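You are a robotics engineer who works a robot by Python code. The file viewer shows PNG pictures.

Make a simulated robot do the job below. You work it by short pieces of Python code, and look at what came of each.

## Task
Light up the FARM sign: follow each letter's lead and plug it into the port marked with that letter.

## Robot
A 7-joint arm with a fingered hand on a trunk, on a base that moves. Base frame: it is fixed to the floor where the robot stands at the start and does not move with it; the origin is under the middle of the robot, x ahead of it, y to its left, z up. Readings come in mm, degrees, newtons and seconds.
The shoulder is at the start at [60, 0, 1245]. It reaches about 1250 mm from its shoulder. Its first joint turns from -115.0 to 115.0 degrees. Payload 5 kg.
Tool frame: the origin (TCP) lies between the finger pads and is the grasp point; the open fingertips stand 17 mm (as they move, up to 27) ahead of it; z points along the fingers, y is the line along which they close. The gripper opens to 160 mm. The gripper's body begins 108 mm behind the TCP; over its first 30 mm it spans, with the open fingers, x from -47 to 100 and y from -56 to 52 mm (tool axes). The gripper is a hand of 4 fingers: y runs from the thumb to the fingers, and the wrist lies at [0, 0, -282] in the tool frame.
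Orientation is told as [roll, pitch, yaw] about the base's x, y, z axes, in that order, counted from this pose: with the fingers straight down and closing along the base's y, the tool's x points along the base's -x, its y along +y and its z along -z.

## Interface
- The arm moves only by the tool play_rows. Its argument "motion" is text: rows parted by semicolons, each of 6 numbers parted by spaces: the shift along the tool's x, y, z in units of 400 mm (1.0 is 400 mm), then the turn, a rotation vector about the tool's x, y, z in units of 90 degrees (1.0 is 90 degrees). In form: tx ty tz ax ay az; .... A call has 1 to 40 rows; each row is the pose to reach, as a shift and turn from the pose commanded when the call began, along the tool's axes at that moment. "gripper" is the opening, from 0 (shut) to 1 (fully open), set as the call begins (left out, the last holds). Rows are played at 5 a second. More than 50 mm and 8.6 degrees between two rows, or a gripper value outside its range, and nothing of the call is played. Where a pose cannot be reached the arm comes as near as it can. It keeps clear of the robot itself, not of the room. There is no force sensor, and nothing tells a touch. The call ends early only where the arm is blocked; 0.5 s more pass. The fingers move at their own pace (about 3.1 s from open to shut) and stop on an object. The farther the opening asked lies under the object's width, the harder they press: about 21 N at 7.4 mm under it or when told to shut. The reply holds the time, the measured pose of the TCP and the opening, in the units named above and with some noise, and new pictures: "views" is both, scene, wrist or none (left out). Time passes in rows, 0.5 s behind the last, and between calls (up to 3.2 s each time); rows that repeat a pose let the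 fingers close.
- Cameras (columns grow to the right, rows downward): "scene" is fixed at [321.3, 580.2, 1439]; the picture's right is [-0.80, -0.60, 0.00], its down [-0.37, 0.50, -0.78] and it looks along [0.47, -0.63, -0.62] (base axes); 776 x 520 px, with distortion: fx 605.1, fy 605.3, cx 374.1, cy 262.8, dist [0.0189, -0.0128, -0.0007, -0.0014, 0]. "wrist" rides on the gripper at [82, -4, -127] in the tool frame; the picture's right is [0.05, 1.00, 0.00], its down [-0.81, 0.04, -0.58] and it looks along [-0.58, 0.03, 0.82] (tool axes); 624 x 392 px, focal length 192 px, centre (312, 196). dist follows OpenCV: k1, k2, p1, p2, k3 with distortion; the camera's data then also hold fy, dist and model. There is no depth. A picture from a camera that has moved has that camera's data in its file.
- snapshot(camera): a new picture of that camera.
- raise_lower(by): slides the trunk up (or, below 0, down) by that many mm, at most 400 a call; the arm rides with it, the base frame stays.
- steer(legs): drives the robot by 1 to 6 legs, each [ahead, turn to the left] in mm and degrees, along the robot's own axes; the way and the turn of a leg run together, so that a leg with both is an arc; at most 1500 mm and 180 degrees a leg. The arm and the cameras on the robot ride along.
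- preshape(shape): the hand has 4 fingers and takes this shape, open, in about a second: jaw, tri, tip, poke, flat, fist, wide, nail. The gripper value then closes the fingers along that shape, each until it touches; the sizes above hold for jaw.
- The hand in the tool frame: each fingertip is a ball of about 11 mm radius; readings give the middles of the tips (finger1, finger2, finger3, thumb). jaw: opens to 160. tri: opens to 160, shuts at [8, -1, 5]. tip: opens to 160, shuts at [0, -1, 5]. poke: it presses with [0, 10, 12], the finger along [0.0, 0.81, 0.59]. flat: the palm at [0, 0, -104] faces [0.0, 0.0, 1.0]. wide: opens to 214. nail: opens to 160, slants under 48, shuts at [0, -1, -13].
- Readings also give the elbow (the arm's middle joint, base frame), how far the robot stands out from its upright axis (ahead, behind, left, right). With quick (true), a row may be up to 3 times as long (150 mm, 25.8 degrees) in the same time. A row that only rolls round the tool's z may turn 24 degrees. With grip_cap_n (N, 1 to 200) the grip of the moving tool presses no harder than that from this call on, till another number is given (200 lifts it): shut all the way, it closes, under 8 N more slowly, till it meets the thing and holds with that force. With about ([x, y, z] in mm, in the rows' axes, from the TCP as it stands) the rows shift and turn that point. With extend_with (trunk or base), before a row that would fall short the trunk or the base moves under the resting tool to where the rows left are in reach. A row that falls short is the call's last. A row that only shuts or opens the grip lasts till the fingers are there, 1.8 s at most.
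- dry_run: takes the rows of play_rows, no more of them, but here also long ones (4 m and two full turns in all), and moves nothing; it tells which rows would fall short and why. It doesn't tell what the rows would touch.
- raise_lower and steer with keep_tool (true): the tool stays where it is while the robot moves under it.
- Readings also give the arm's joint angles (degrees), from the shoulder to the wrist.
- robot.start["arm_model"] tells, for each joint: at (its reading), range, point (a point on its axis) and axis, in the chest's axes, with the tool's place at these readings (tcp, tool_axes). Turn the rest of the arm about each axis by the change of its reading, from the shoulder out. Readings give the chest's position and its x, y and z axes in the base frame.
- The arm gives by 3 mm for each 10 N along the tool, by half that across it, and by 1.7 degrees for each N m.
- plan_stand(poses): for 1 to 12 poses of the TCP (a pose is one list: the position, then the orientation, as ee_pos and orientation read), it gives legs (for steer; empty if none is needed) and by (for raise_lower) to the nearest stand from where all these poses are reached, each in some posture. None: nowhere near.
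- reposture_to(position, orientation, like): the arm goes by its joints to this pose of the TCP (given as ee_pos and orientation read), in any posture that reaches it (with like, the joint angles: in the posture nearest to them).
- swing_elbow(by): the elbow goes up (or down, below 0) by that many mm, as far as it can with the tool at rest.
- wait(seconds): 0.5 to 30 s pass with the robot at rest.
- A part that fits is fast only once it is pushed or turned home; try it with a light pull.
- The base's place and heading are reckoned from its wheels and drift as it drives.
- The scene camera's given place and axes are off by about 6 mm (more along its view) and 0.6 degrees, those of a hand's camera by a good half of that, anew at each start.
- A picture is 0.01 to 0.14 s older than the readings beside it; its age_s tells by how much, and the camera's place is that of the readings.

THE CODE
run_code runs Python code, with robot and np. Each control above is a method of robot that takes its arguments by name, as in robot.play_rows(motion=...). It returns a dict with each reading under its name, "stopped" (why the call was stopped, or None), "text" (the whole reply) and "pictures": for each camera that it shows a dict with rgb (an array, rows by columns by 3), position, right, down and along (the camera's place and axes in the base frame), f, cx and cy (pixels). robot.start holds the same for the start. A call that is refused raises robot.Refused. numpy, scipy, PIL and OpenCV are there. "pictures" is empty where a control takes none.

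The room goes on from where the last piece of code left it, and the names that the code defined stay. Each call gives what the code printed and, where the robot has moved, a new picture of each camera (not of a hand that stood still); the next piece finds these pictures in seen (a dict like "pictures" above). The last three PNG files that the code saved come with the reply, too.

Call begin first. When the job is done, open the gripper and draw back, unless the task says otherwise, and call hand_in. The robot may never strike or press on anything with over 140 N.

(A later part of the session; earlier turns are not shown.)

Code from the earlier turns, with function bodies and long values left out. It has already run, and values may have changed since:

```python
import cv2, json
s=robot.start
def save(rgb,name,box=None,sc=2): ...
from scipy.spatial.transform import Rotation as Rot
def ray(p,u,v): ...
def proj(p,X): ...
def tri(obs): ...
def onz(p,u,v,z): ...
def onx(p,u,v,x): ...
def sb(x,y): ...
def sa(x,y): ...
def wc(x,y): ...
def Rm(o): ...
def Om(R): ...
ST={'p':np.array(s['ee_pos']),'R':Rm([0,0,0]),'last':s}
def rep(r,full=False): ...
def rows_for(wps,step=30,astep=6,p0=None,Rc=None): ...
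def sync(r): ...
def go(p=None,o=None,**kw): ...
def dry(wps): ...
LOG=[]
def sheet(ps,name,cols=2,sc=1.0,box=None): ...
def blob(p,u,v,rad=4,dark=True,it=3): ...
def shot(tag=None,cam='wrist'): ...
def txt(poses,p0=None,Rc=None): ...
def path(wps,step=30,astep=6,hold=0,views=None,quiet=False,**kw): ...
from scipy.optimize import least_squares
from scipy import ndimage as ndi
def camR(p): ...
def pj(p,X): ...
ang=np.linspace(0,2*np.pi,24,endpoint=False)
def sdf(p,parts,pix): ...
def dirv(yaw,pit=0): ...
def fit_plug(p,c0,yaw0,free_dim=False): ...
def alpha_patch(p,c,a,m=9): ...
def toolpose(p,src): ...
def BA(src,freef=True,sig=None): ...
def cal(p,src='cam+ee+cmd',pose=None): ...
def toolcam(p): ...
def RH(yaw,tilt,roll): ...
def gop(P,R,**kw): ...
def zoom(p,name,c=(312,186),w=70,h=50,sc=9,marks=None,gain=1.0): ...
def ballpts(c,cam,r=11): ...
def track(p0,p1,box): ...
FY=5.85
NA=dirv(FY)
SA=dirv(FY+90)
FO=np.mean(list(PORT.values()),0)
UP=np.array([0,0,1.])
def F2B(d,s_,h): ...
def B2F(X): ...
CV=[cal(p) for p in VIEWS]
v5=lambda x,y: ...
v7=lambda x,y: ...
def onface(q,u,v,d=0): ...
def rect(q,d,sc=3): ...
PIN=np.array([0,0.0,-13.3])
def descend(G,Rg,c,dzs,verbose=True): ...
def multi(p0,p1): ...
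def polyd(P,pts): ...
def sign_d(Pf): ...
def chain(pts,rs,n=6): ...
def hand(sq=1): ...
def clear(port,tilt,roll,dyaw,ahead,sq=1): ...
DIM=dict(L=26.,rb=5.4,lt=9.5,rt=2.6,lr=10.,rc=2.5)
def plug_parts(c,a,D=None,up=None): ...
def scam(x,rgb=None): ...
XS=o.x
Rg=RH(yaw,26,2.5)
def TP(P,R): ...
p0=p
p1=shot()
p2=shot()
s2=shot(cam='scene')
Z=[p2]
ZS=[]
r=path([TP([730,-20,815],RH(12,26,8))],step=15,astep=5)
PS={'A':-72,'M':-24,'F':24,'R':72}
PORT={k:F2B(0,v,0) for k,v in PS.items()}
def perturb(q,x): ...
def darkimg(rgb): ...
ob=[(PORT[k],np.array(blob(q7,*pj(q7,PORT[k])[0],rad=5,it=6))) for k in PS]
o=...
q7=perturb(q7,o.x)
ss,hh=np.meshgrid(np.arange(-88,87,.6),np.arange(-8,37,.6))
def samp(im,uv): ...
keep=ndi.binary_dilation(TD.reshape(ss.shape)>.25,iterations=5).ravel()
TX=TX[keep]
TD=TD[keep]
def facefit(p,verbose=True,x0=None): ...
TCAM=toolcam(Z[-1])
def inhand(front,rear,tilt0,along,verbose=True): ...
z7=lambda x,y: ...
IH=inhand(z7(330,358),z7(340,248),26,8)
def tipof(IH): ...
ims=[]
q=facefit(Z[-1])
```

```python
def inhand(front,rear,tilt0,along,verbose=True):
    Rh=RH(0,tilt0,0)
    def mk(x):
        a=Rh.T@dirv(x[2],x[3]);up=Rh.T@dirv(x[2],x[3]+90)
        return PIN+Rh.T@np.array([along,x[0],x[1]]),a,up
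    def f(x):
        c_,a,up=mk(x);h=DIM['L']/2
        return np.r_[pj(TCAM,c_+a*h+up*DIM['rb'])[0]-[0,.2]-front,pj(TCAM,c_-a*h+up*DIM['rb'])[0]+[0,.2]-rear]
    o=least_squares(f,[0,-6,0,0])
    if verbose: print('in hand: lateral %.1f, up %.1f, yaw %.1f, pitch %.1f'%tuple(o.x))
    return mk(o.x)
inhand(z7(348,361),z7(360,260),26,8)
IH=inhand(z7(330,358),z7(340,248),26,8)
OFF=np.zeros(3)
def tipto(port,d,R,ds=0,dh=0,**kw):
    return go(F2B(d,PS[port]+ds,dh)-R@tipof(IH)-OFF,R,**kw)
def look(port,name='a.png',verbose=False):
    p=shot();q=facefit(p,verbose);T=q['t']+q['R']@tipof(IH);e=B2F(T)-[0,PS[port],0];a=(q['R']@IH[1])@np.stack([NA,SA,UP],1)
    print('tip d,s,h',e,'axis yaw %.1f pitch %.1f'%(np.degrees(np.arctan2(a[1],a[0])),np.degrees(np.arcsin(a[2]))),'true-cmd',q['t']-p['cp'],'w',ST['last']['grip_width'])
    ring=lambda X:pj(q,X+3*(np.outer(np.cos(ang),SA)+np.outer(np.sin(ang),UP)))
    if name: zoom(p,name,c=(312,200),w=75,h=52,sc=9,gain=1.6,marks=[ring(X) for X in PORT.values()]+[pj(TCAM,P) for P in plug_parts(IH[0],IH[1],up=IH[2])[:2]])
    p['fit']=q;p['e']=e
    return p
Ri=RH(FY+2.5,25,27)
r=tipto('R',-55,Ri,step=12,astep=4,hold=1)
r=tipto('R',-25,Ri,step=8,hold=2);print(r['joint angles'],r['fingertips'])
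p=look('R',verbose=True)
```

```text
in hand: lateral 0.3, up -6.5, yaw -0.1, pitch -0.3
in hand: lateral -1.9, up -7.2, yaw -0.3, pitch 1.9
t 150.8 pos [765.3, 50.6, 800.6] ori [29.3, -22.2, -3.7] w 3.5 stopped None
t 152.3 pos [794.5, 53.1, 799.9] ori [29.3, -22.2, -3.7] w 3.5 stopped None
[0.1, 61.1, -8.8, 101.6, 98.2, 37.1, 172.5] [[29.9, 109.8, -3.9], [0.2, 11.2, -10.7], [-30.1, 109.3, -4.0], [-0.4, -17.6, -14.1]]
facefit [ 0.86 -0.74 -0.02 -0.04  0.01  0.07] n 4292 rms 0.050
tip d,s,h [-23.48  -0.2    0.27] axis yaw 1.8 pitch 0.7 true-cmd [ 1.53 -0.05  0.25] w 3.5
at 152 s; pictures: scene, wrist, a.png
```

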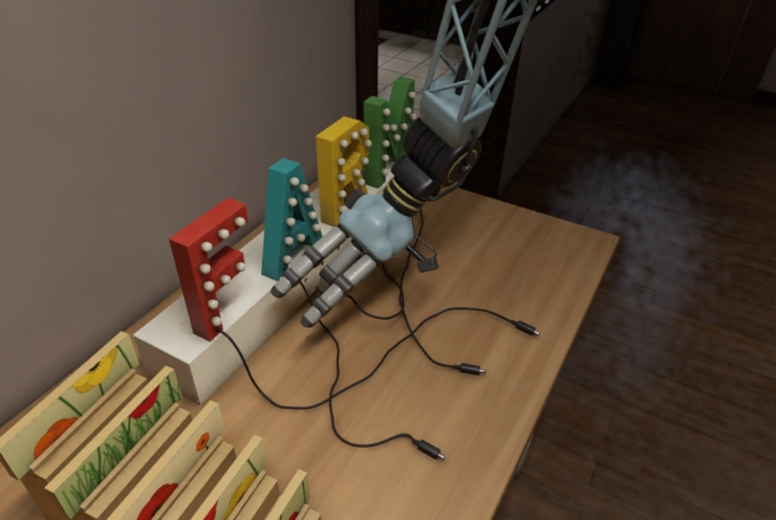

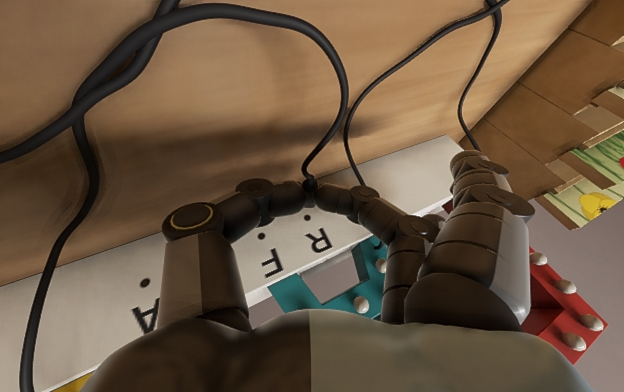

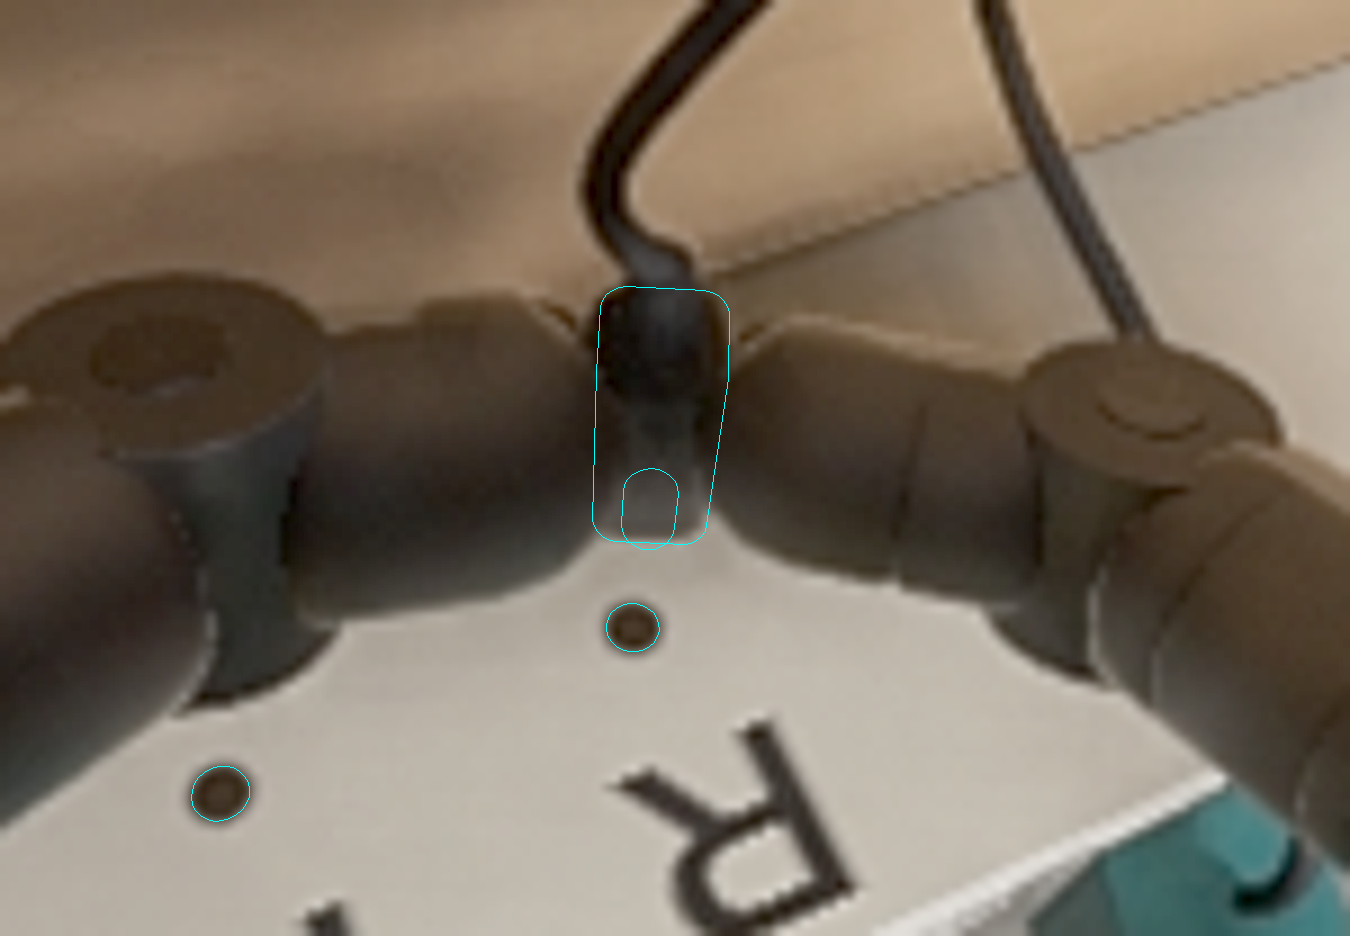

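```python
OFF=p['fit']['t']-p['cp']
dry([(F2B(d,PS['R'],0)-Ri@tipof(IH)-OFF,Ri) for d in (-5,0,14)])
r=tipto('R',-12,Ri,step=4,hold=2);p=look('R',None);OFF=.5*OFF+.5*(p['fit']['t']-p['cp'])
r=tipto('R',-4,Ri,step=2,hold=2);p=look('R');print(r['joint angles'],r['fingertips'])
```

```text
would fall short: row 1, 2, 3 (row 1: joint 7 at its end (1 is at the shoulder); short by 9.0 mm and 0.0 degrees; another posture of the arm reaches the last pose; with extend_with the robot looks for a place from which the rows are in reach)
fingertips at the last pose, as now bent (base frame): [[787.0, 154.0, 841.0], [825.0, 61.0, 813.0], [843.0, 150.0, 864.0], [828.0, 35.0, 803.0]]
t 153.5 pos [805.5, 54.2, 800.2] ori [29.5, -22.5, -3.8] w 3.5 stopped None
tip d,s,h [-12.64  -0.08   1.04] axis yaw 1.8 pitch 0.9 true-cmd [ 0.92 -0.16  1.19] w 3.5
t 155.0 pos [812.6, 54.5, 802.4] ori [29.2, -22.9, -3.6] w 3.5 stopped None
tip d,s,h [-5.89 -0.38  2.8 ] axis yaw 1.8 pitch 1.1 true-cmd [-0.58 -0.66  3.29] w 3.5
[11.4, 61.2, 6.0, 99.4, 89.6, 26.0, 173.2] [[29.9, 109.8, -3.9], [0.2, 11.2, -10.7], [-30.1, 109.3, -4.0], [-0.4, -17.6, -14.1]]
at 155 s; pictures: scene, wrist, a.png
```

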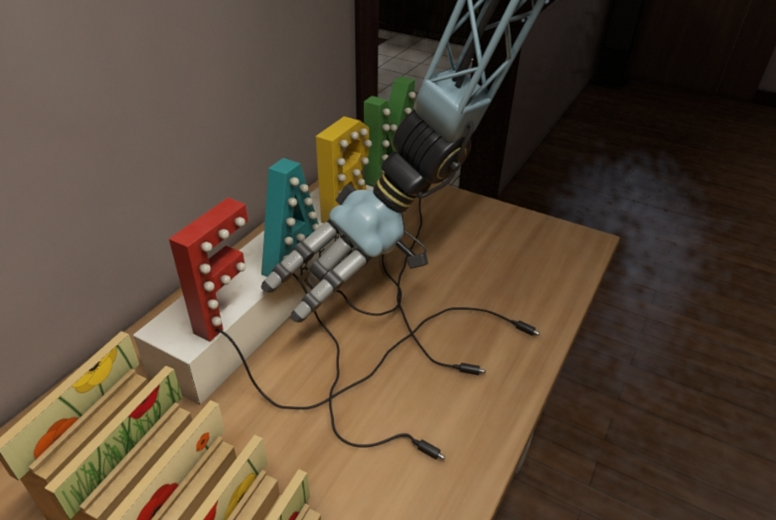

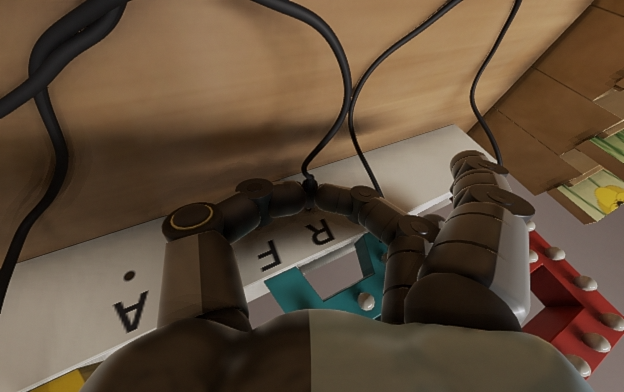

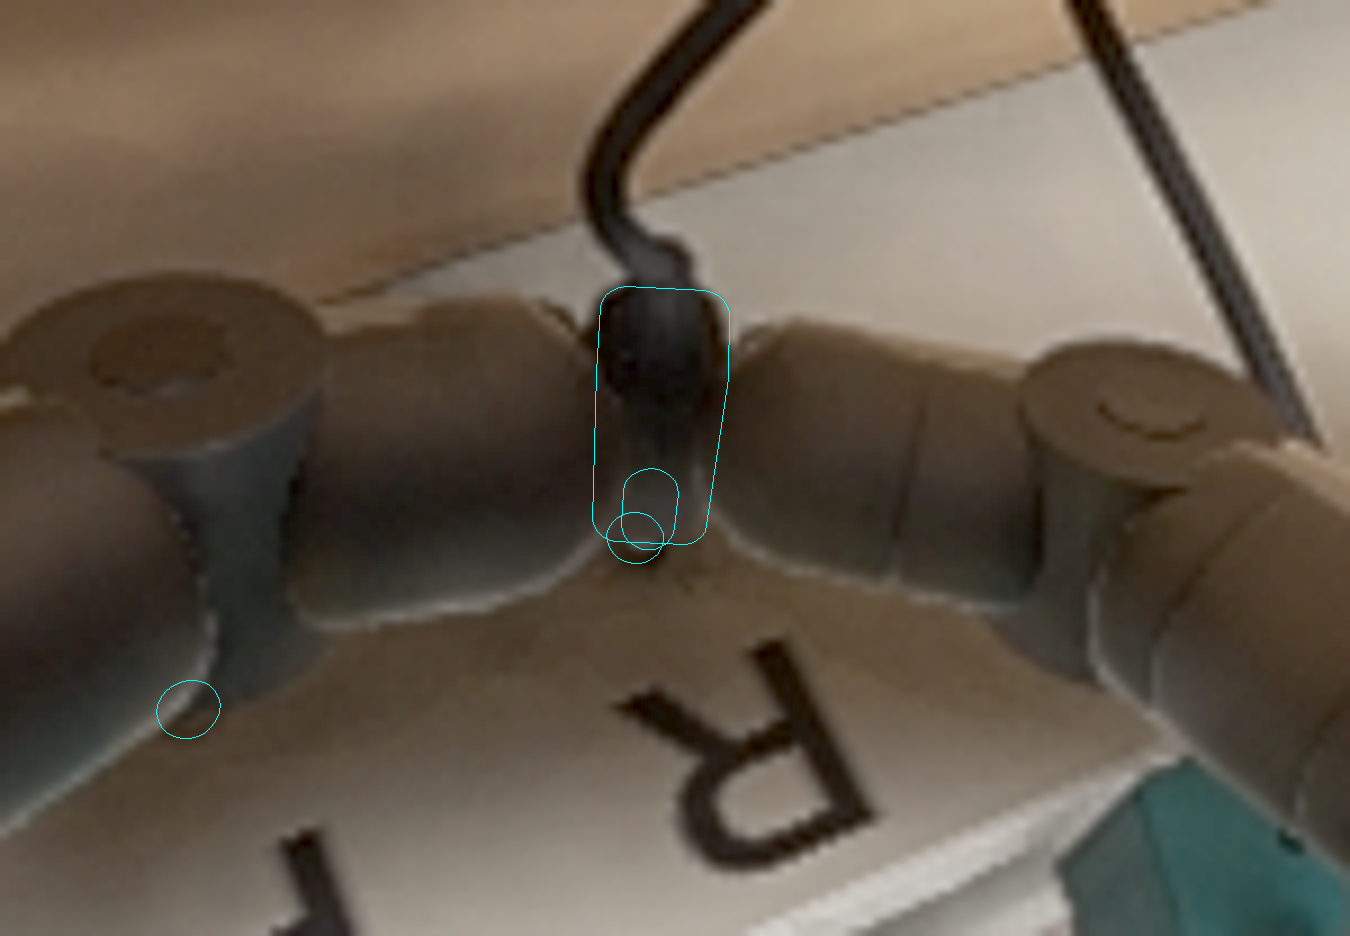

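```python
r=tipto('R',-35,Ri,step=8,hold=1);print(r['joint angles'],r['elbow'],r['chest position'])
AM=s['arm_model']
def FK(qd,ch):
    p_=np.array(AM['tcp'],float);R_=np.array(AM['tool_axes'],float).T;el=np.array(AM['point'][3],float)
    for i in range(6,-1,-1):
        ax=np.array(AM['axis'][i]);Ri_=Rot.from_rotvec(ax/np.linalg.norm(ax)*np.radians(qd[i]-AM['at'][i])).as_matrix();o_=np.array(AM['point'][i])
        p_=o_+Ri_@(p_-o_);R_=Ri_@R_
        if i<3: el=o_+Ri_@(el-o_)
    return p_+ch,R_,el+ch
print(FK(r['joint angles'],np.array(r['chest position']))[0])
def IK(P,R,ch,q0,q3):
    def f(x):
        p_,R_,_=FK(x,ch);return np.r_[p_-P,Rot.from_matrix(R.T@R_).as_rotvec()*500,(x[2]-q3)*3]
    o=least_squares(f,q0);return o.x,o.cost
Pf=F2B(11,72,0)-Ri@tipof(IH)
for dz in (0,150,300):
    for q3 in (-45,-30,-15,0,15,30):
        x,cst=IK(Pf,Ri,np.array([0,0,1245.6+dz]),np.array(r['joint angles']),q3);print(dz,q3,np.round(x),round(cst),FK(x,np.array([0,0,1245.6+dz]))[2].round())
```

```text
t 156.1 pos [778.6, 51.4, 800.9] ori [29.2, -23.0, -3.7] w 3.5 stopped None
[12.9, 60.0, 6.8, 104.5, 96.3, 25.9, 164.5] [504.5, -94.9, 1459.8] [0.4, 0.2, 1245.0]
[779.41  51.37 801.31]
0 -45 [-26.  75. -45.  96. 112.  65. 187.] 0 [ 516.  184. 1344.]
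0 -30 [-15.  68. -30.  96. 104.  53. 183.] 0 [ 525.  107. 1399.]
0 -15 [ -5.  64. -15.  96.  96.  41. 180.] 0 [ 525.   27. 1429.]
0 0 [  7.  62.  -0.  96.  88.  30. 179.] 0 [ 519.  -53. 1439.]
0 15 [ 18.  64.  15.  96.  76.  20. 183.] 0 [ 507. -132. 1429.]
0 30 [ 29.  68.  30.  96.  43.  10. 206.] 0 [ 488. -209. 1399.]
150 -45 [-25.  92. -45.  85. 124.  65. 187.] 0 [ 524.  183. 1351.]
150 -30 [-15.  84. -30.  85. 114.  54. 179.] 0 [ 549.  110. 1410.]
150 -15 [ -4.  80. -15.  85. 105.  42. 173.] 0 [ 558.   28. 1444.]
150 0 [  7.  78.   0.  85.  96.  31. 170.] 0 [ 554.  -57. 1455.]
150 15 [ 18.  80.  15.  85.  84.  19. 170.] 0 [ 538. -140. 1444.]
150 30 [ 28.  84.  30.  85.  51.   7. 191.] 0 [ 511. -218. 1410.]
300 -45 [-22. 107. -45.  67. 131.  61. 189.] 0 [ 505.  143. 1367.]
300 -30 [-13. 101. -30.  67. 119.  51. 181.] 0 [ 535.   87. 1414.]
300 -15 [ -3.  97. -15.  67. 108.  41. 175.] 0 [ 550.   18. 1443.]
300 0 [  7.  96.  -0.  67.  95.  31. 171.] 0 [ 549.  -56. 1453.]
300 15 [ 17.  97.  15.  67.  78.  20. 173.] 0 [ 533. -129. 1443.]
300 30 [ 26. 101.  30.  67.  41.  10. 194.] 0 [ 503. -193. 1414.]
at 156 s; pictures: scene, wrist
```

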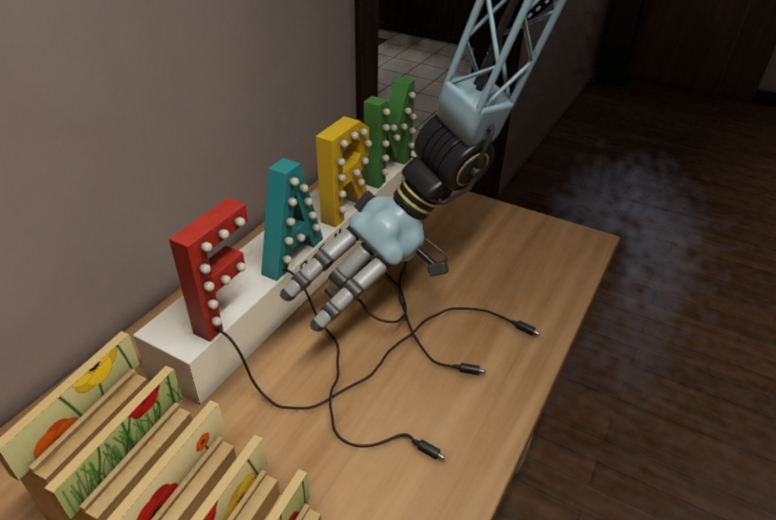

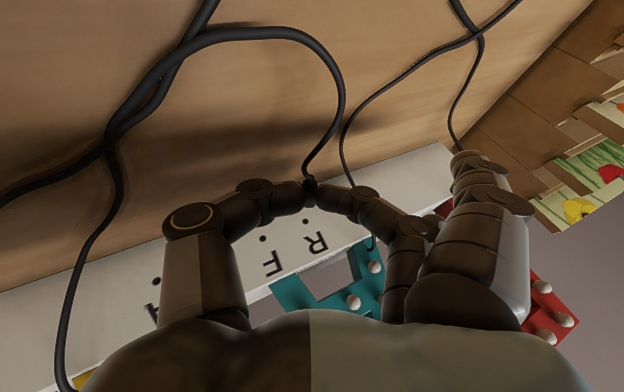

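```python
MASK=np.zeros((392,624),np.uint8)
for poly in ([(241,244),(256,235),(273,227),(277,222),(300,217),(306,212),(316,212),(324,216),(346,220),(352,227),(362,230),(379,248),(382,300),(330,305),(290,305),(251,313)],
             [(0,180),(200,180),(160,205),(156,225),(158,250),(154,312),(100,345),(0,390)],
             [(0,0),(620,0),(620,140),(430,140),(428,205),(400,200),(378,180),(330,176),(240,172),(200,180),(0,180)]):
    cv2.fillPoly(MASK,[np.array(poly,np.int32)],1)
MASK=cv2.erode(MASK,np.ones((3,3),np.uint8)).astype(np.float32)
def facefit(p,verbose=True,mask=None):
    q=cal(p);dk,bg=darkimg(p['rgb']);ok=MASK if mask is None else mask
    x=np.zeros(6)
    for sg in (2.0,0.7,0.7):
        m=samp(ok,pj(perturb(q,x),TX))>.99;D_=cv2.GaussianBlur(dk*ok,(0,0),sg)
        def f(x):
            e=samp(D_,pj(perturb(q,x),TX[m]))-TD[m]
            return np.r_[e/np.sqrt(1+np.abs(e)/.15)/0.5,x[:3]/1.2,x[3:]/.15]
        o=least_squares(f,x,x_scale=[1,1,1,.2,.2,.2]);x=o.x
    if verbose: print('facefit',x,'n',m.sum(),'rms %.3f'%(0.5*np.sqrt(np.mean(o.fun[:-6]**2))))
    return perturb(q,x)
q=facefit(p);print(B2F(q['t']+q['R']@tipof(IH))-[0,72,0])
r=robot.raise_lower(by=220,keep_tool=True);ST['last']=r;rep(r,True)
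Ri=RH(FY+3,26,26)
p=look('R',verbose=True)
```

```text
facefit [ 0.09 -1.33  1.06 -0.11 -0.04  0.01] n 4115 rms 0.048
[-5.86 -0.45  2.61]
t 160.6 pos [780.1, 50.4, 799.1] ori [29.0, -22.8, -3.7] w 3.5 stopped the arm was blocked (the scanner: something stands in the trunk's way); the commanded pose is now the measured one
clock: 160.6
ee_pos: [780.1, 50.4, 799.1]
orientation: [29.0, -22.8, -3.7]
grip_width: 3.5
shape: nail
fingertips: [[29.9, 109.8, -3.9], [0.2, 11.2, -10.7], [-30.1, 109.3, -4.0], [-0.4, -17.6, -14.1]]
joint angles: [12.1, 79.2, 5.8, 91.0, 105.7, 27.5, 152.4]
elbow: [546.4, -100.5, 1471.2]
trunk travel left (down, up): [-776.0, 214.0]
robot x, y, heading: [-1.1, 2.1, -0.0]
stands out: [807.0, 310.0, 350.0, 350.0]
chest position: [0.1, -0.1, 1420.4]
chest axes: [[1.0, 0.0, -0.0002], [0.0, 1.0, 0.0], [0.0002, 0.0, 1.0]]
stopped: the arm was blocked (the scanner: something stands in the trunk's way); the commanded pose is now the measured one
facefit [-0.21 -0.16  0.68 -0.05 -0.05 -0.06] n 3700 rms 0.035
tip d,s,h [-38.15   0.01   0.67] axis yaw 1.7 pitch 1.1 true-cmd [-1.87 -0.37  1.17] w 3.5
at 161 s; pictures: scene, wrist, a.png
```

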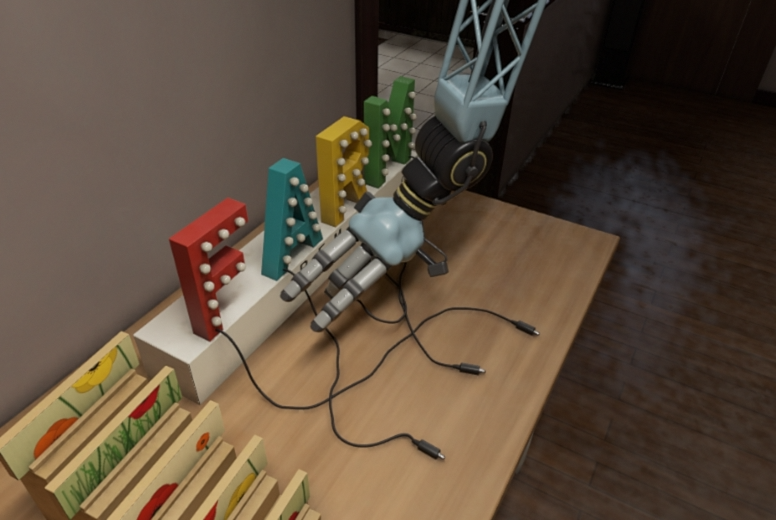

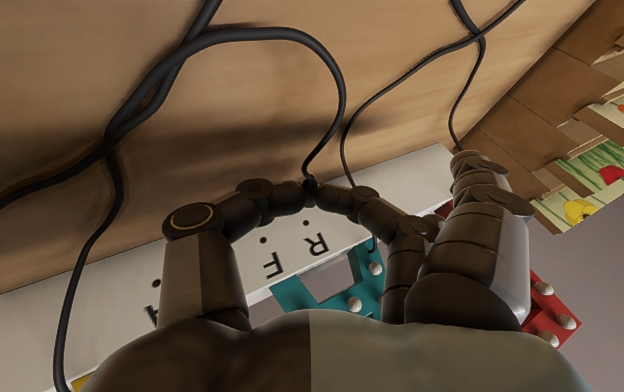

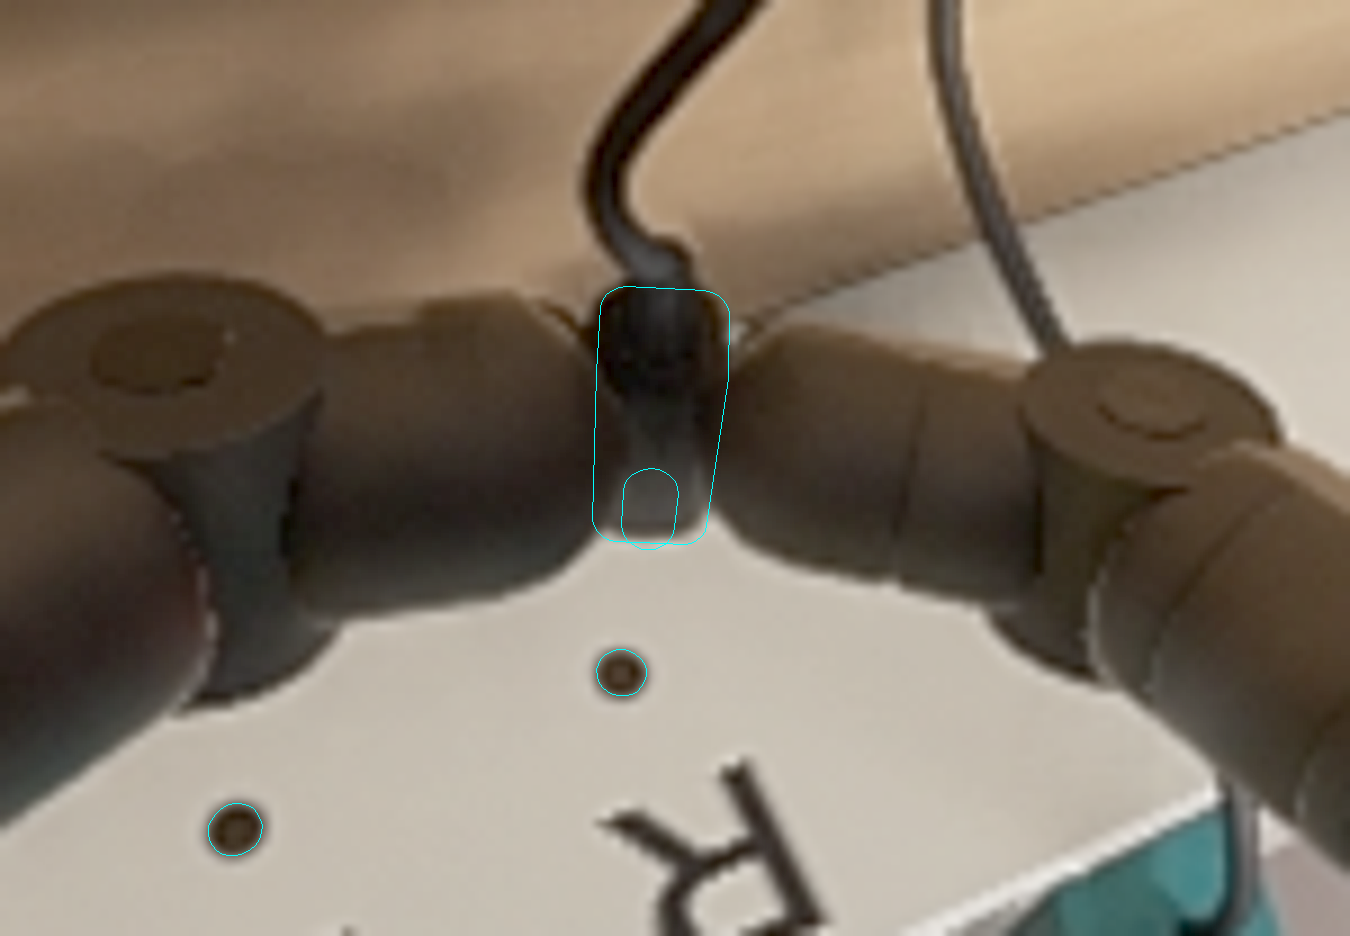

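```python
ST['p']=p['fit']['t'].copy();ST['R']=p['fit']['R'].copy();OFF=np.zeros(3)
def frontedge(p,u0=309,v0=207):
    g=p['rgb'].astype(float).mean(2)
    vs=np.arange(v0-4,v0+4,.05);pr=np.mean([ndi.map_coordinates(g,[vs,np.full_like(vs,u)],order=3) for u in (u0-1.5,u0,u0+1.5)],0)
    gr=np.gradient(pr);i=gr.argmax();w=np.clip(gr-gr[i]*.5,0,None)*(abs(vs-vs[i])<1.5);v=(w*vs).sum()/w.sum()
    return v,pr[max(0,i-40)],pr[min(len(pr)-1,i+40)]
for x in [p0]+Z+[l for l in LOG[-6:] if l['cam']=='wrist']: print(np.round(frontedge(x),2),end=' ')
print()
v=frontedge(p)[0]
IH=inhand(np.array([308.7,v]),z7(340,248)+[0,-.3],26,8)
dry([(F2B(d,PS['R'],0)-Ri@tipof(IH)-OFF,Ri) for d in (-20,-5,0,12)])
r=tipto('R',-16,Ri,step=5,hold=2);p=look('R',None);OFF=p['fit']['t']-p['cp'];print(frontedge(p))
r=tipto('R',-5,Ri,step=2.5,hold=2);p=look('R');print(r['joint angles'],frontedge(p))
```

```text
[208.53  50.64 118.88] [208.45  40.4   97.55] [208.48  44.96 132.64] [208.5   48.37 123.03] [208.41  39.95 122.34] [208.36  21.28 139.97] [208.36  21.28 139.97] [207.47  39.55 117.29] [207.39  34.03  33.4 ] [210.43  18.7   17.05] [207.43  35.21 152.68] 
in hand: lateral -1.9, up -7.5, yaw -0.2, pitch 2.0
every row is in reach
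fingertips at the last pose, as now bent (base frame): [[785.0, 153.0, 840.0], [824.0, 61.0, 814.0], [840.0, 150.0, 864.0], [826.0, 35.0, 804.0]]
t 162.0 pos [801.5, 51.1, 799.5] ori [29.0, -23.5, -3.5] w 3.5 stopped None
tip d,s,h [-16.39  -1.11   1.1 ] axis yaw 1.9 pitch 2.0 true-cmd [-0.27 -1.1   1.01] w 3.5
(np.float64(207.45240755354467), np.float64(34.364804446942586), np.float64(76.3645494855739))
t 163.5 pos [811.4, 55.9, 796.7] ori [29.0, -23.5, -3.5] w 3.5 stopped None
tip d,s,h [-5.9   1.53 -1.05] axis yaw 1.8 pitch 1.9 true-cmd [-1.31  0.41 -0.12] w 3.5
[11.0, 80.4, 5.7, 86.2, 101.1, 26.7, 158.5] (np.float64(207.27558924935784), np.float64(26.307130746956613), np.float64(15.127334034812653))
at 164 s; pictures: scene, wrist, a.png
```

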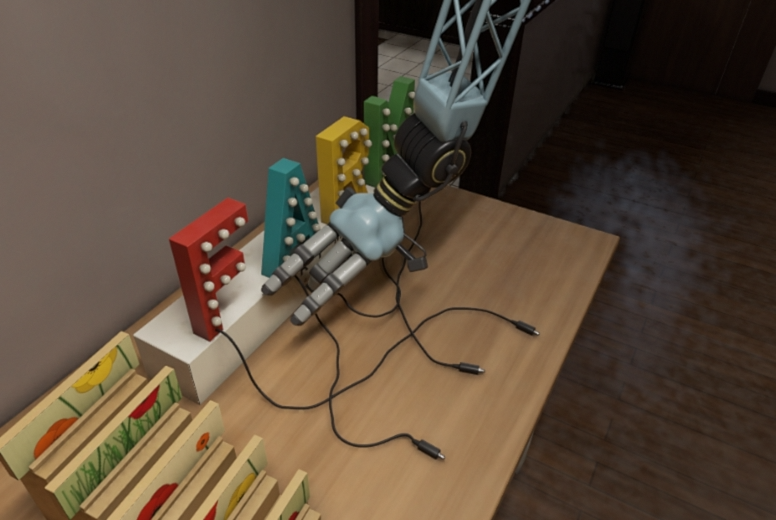

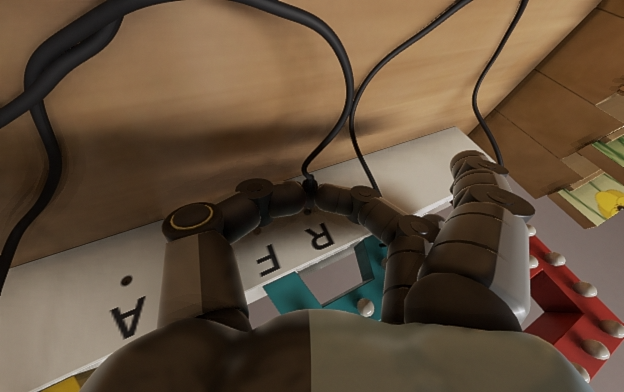

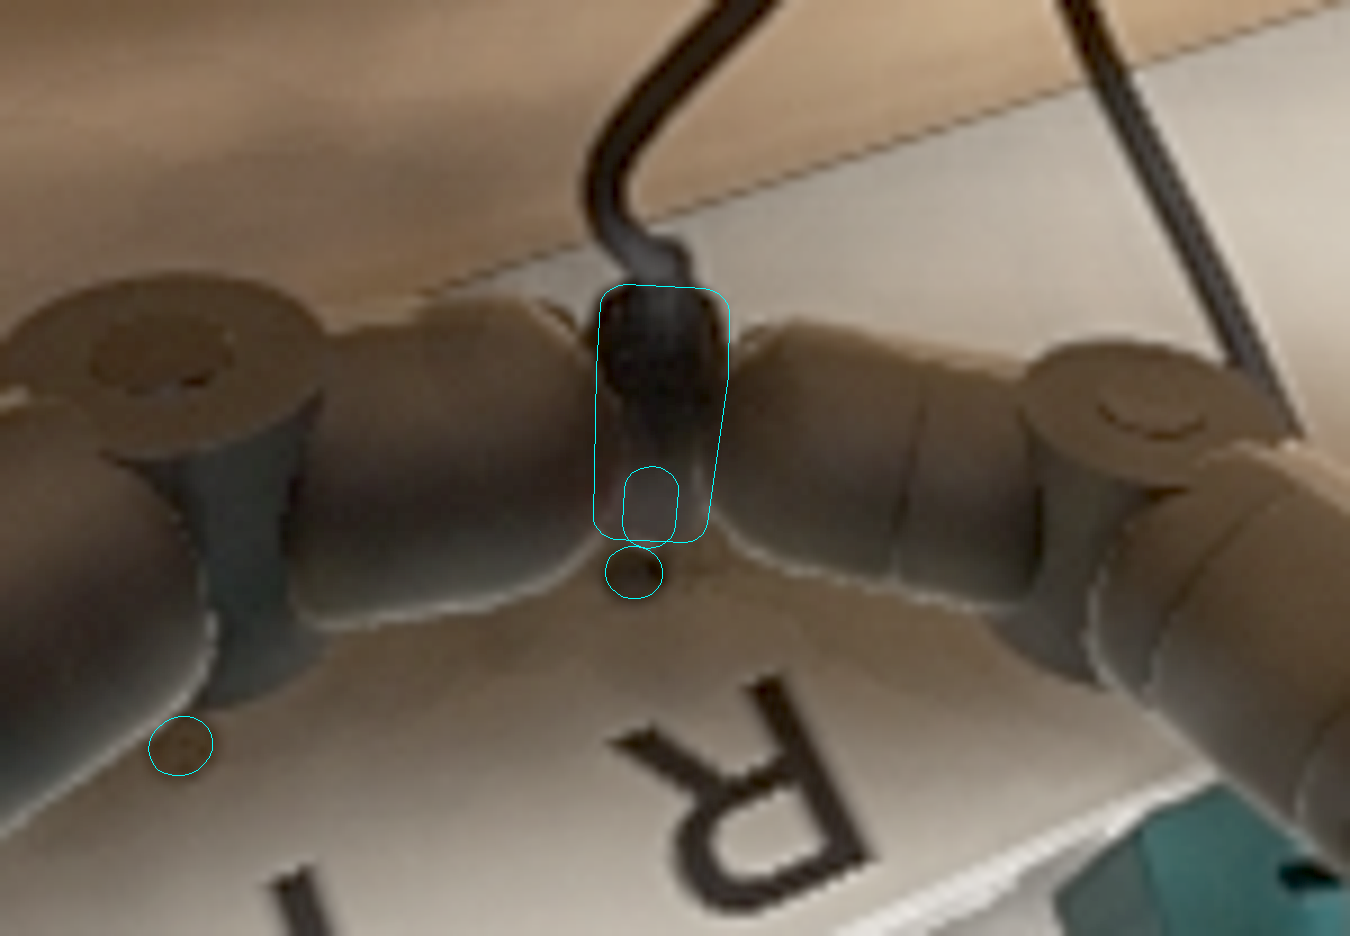

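```python
FM=np.stack([NA,SA,UP],1)
def nudge(port,target,gain=0.8,R=None,step=2,name=None):
    e=ST['e'];dv=np.array(target,float)-e;dv[1:]*=gain
    Rn=ST['R'] if R is None else R
    r=go(ST['p']+FM@dv+(ST['R']-Rn)@tipof(IH),Rn,step=step,hold=1,quiet=True)
    p=look(port,name);ST['e']=p['e'];return p
ST['e']=p['e']
for i in range(5):
    p=nudge('R',[-2.5,0,0])
    if np.hypot(*p['e'][1:])<0.5: break
zoom(p,'a.png',c=(312,200),w=75,h=52,gain=2)
```

```text
tip d,s,h [-2.28  0.15  0.62] axis yaw 1.9 pitch 2.0 true-cmd [-1.07  0.26  0.7 ] w 3.5
tip d,s,h [-2.27 -0.15  0.69] axis yaw 1.9 pitch 2.0 true-cmd [-0.83  0.11  1.27] w 3.5
tip d,s,h [-2.16 -0.13 -0.91] axis yaw 1.9 pitch 2.0 true-cmd [-0.48  0.04  0.22] w 3.5
tip d,s,h [-2.34  0.7   1.34] axis yaw 1.9 pitch 2.0 true-cmd [-0.39  0.79  1.72] w 3.5
tip d,s,h [-2.91 -0.82 -0.02] axis yaw 1.9 pitch 1.9 true-cmd [-0.71 -0.22  1.47] w 3.5
at 166 s; pictures: scene, wrist, a.png
```

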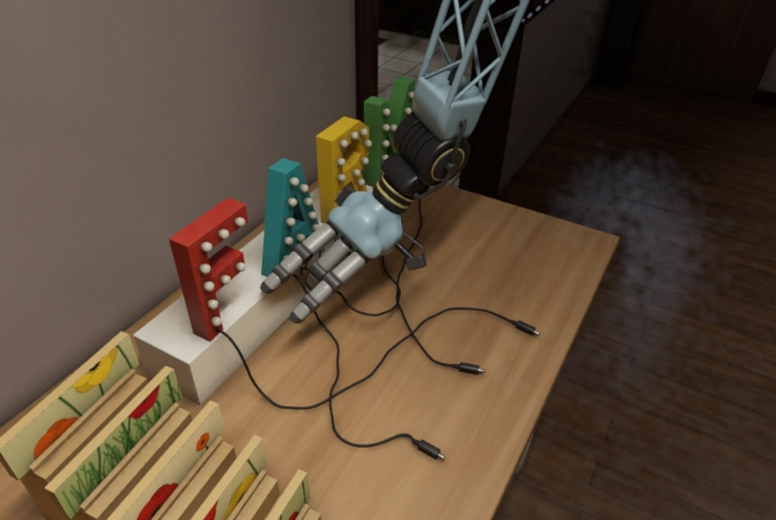

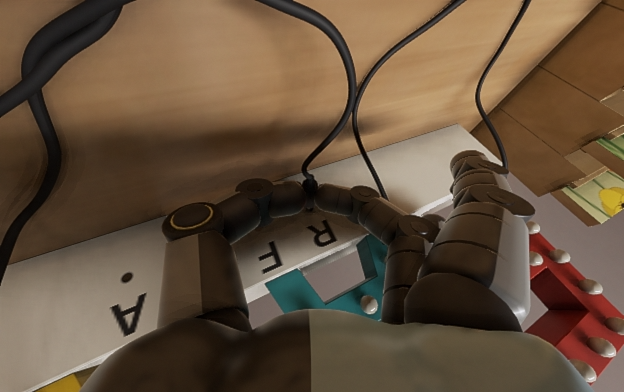

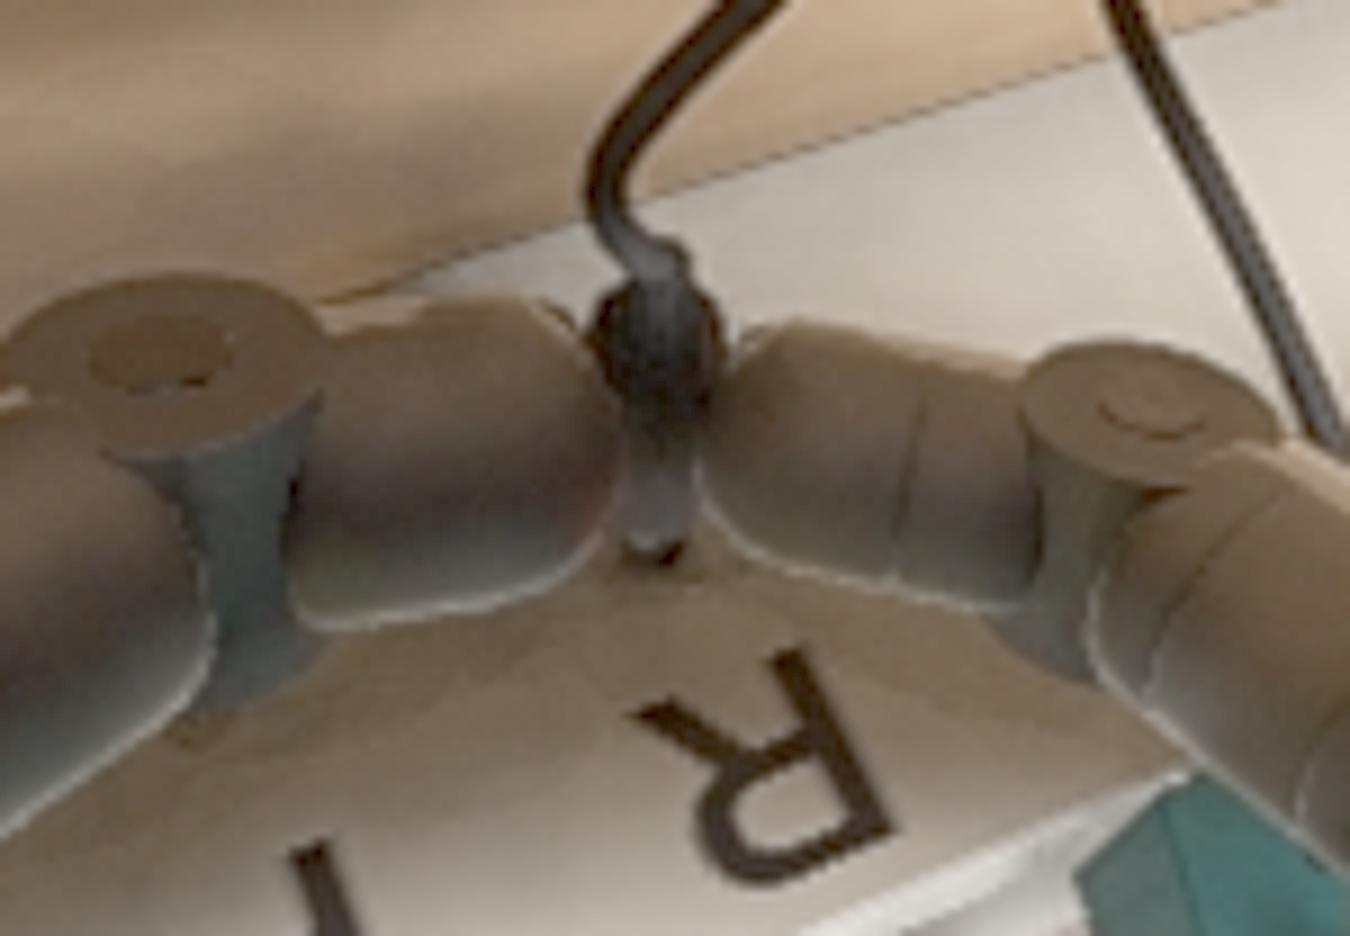

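```python
OFF=np.array([-.7,.25,1.1])
def step_in(port,d,R,ds=0,dh=0,name=None,**kw):
    r=tipto(port,d,R,ds,dh,step=1.5,hold=1,quiet=True,**kw);r=robot.wait(seconds=0.5);ST['last']=r
    print('cmd d',d,end=': ');p=look(port,name);ST['e']=p['e'];return p
Y=[]
for d in (-1.5,1,3,5):
    p=step_in('R',d,Ri);Y.append(p)
sheet([zoom(x,None,c=(312,198),w=50,h=35,sc=7,gain=2) for x in Y],'a.png')
print(ST['last']['fingertips'])
```

```text
cmd d -1.5: tip d,s,h [-1.41 -1.06  0.9 ] axis yaw 1.9 pitch 1.9 true-cmd [-0.49 -0.75  1.92] w 3.6
cmd d 1: tip d,s,h [ 1.34 -0.72  0.4 ] axis yaw 1.8 pitch 2.0 true-cmd [-0.27 -0.36  1.4 ] w 3.8
cmd d 3: tip d,s,h [2.99 0.09 0.11] axis yaw 1.8 pitch 1.9 true-cmd [-0.71  0.43  1.13] w 3.8
cmd d 5: tip d,s,h [ 5.03  0.26 -0.14] axis yaw 1.9 pitch 2.0 true-cmd [-0.68  0.57  0.88] w 3.9
[[29.9, 109.8, -3.9], [0.2, 11.2, -10.7], [-30.1, 109.3, -4.0], [-0.4, -17.6, -14.1]]
at 171 s; pictures: scene, wrist, a.png
```

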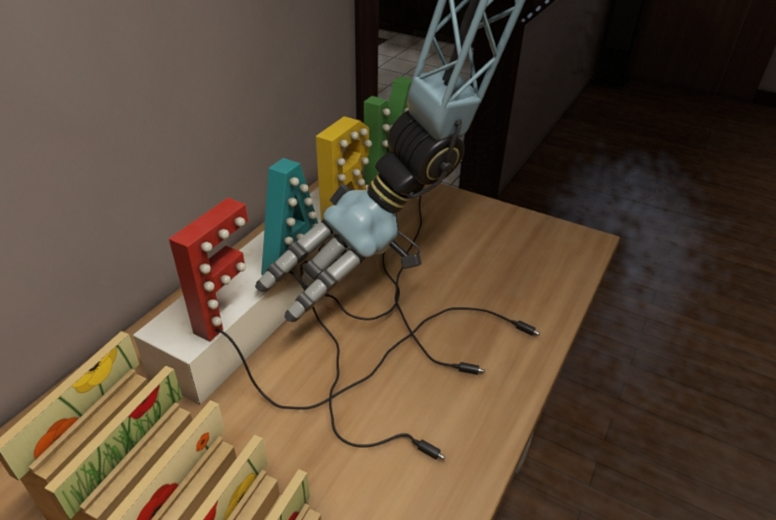

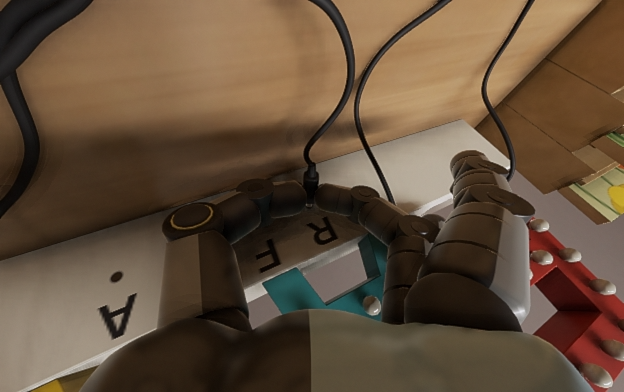

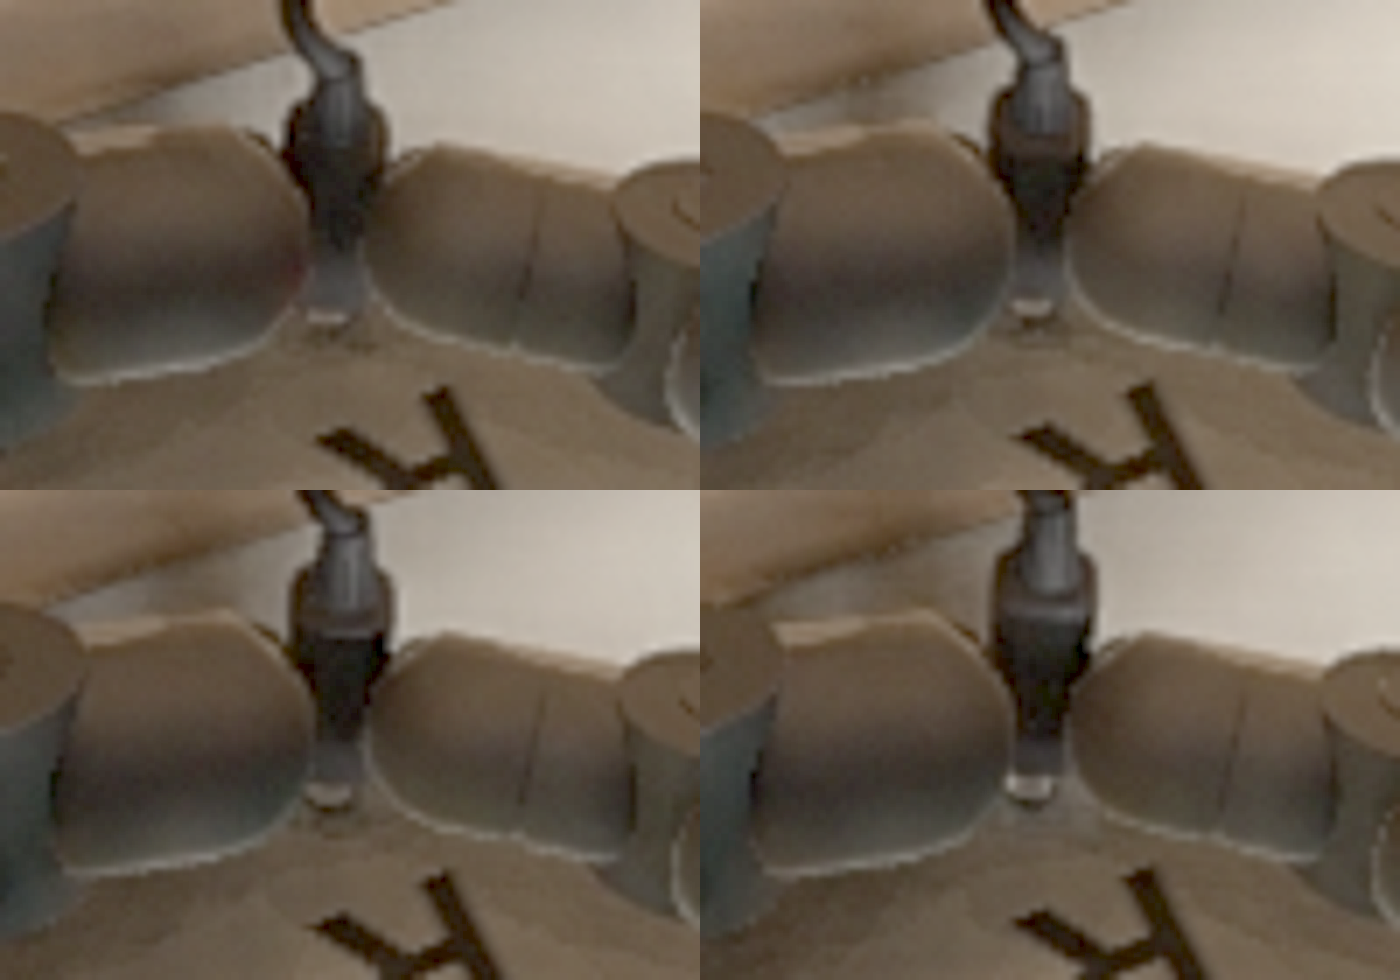

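```python
ring=lambda q,X,r=3:pj(q,X+r*(np.outer(np.cos(ang),SA)+np.outer(np.sin(ang),UP)))
W_=[l for l in LOG if 'fit' in l]
sel=W_[-9:]
sheet([zoom(x,None,c=(311,196),w=17,h=24,sc=12,gain=2.2,marks=[ring(x['fit'],PORT['R'])]) for x in sel],'a.png',cols=5)
sheet([zoom(x,None,c=(311,196),w=17,h=24,sc=12,gain=2.2) for x in sel],'b.png',cols=5)
for x in sel: print(x['e'],pj(x['fit'],PORT['R'])[0])
print(pj(TCAM,tipof(IH)))
```

```text
[-2.28  0.15  0.62] [307.87 207.44]
[-2.27 -0.15  0.69] [308.13 207.26]
[-2.16 -0.13 -0.91] [308.85 208.66]
[-2.34  0.7   1.34] [307.01 207.02]
[-2.91 -0.82 -0.02] [309.05 207.95]
[-1.41 -1.06  0.9 ] [309.01 206.34]
[ 1.34 -0.72  0.4 ] [309.15 205.58]
[2.99 0.09 0.11] [308.63 205.34]
[ 5.03  0.26 -0.14] [308.76 204.61]
[[308.5  206.86]]
at 171 s; pictures: none, as the robot has not moved
```

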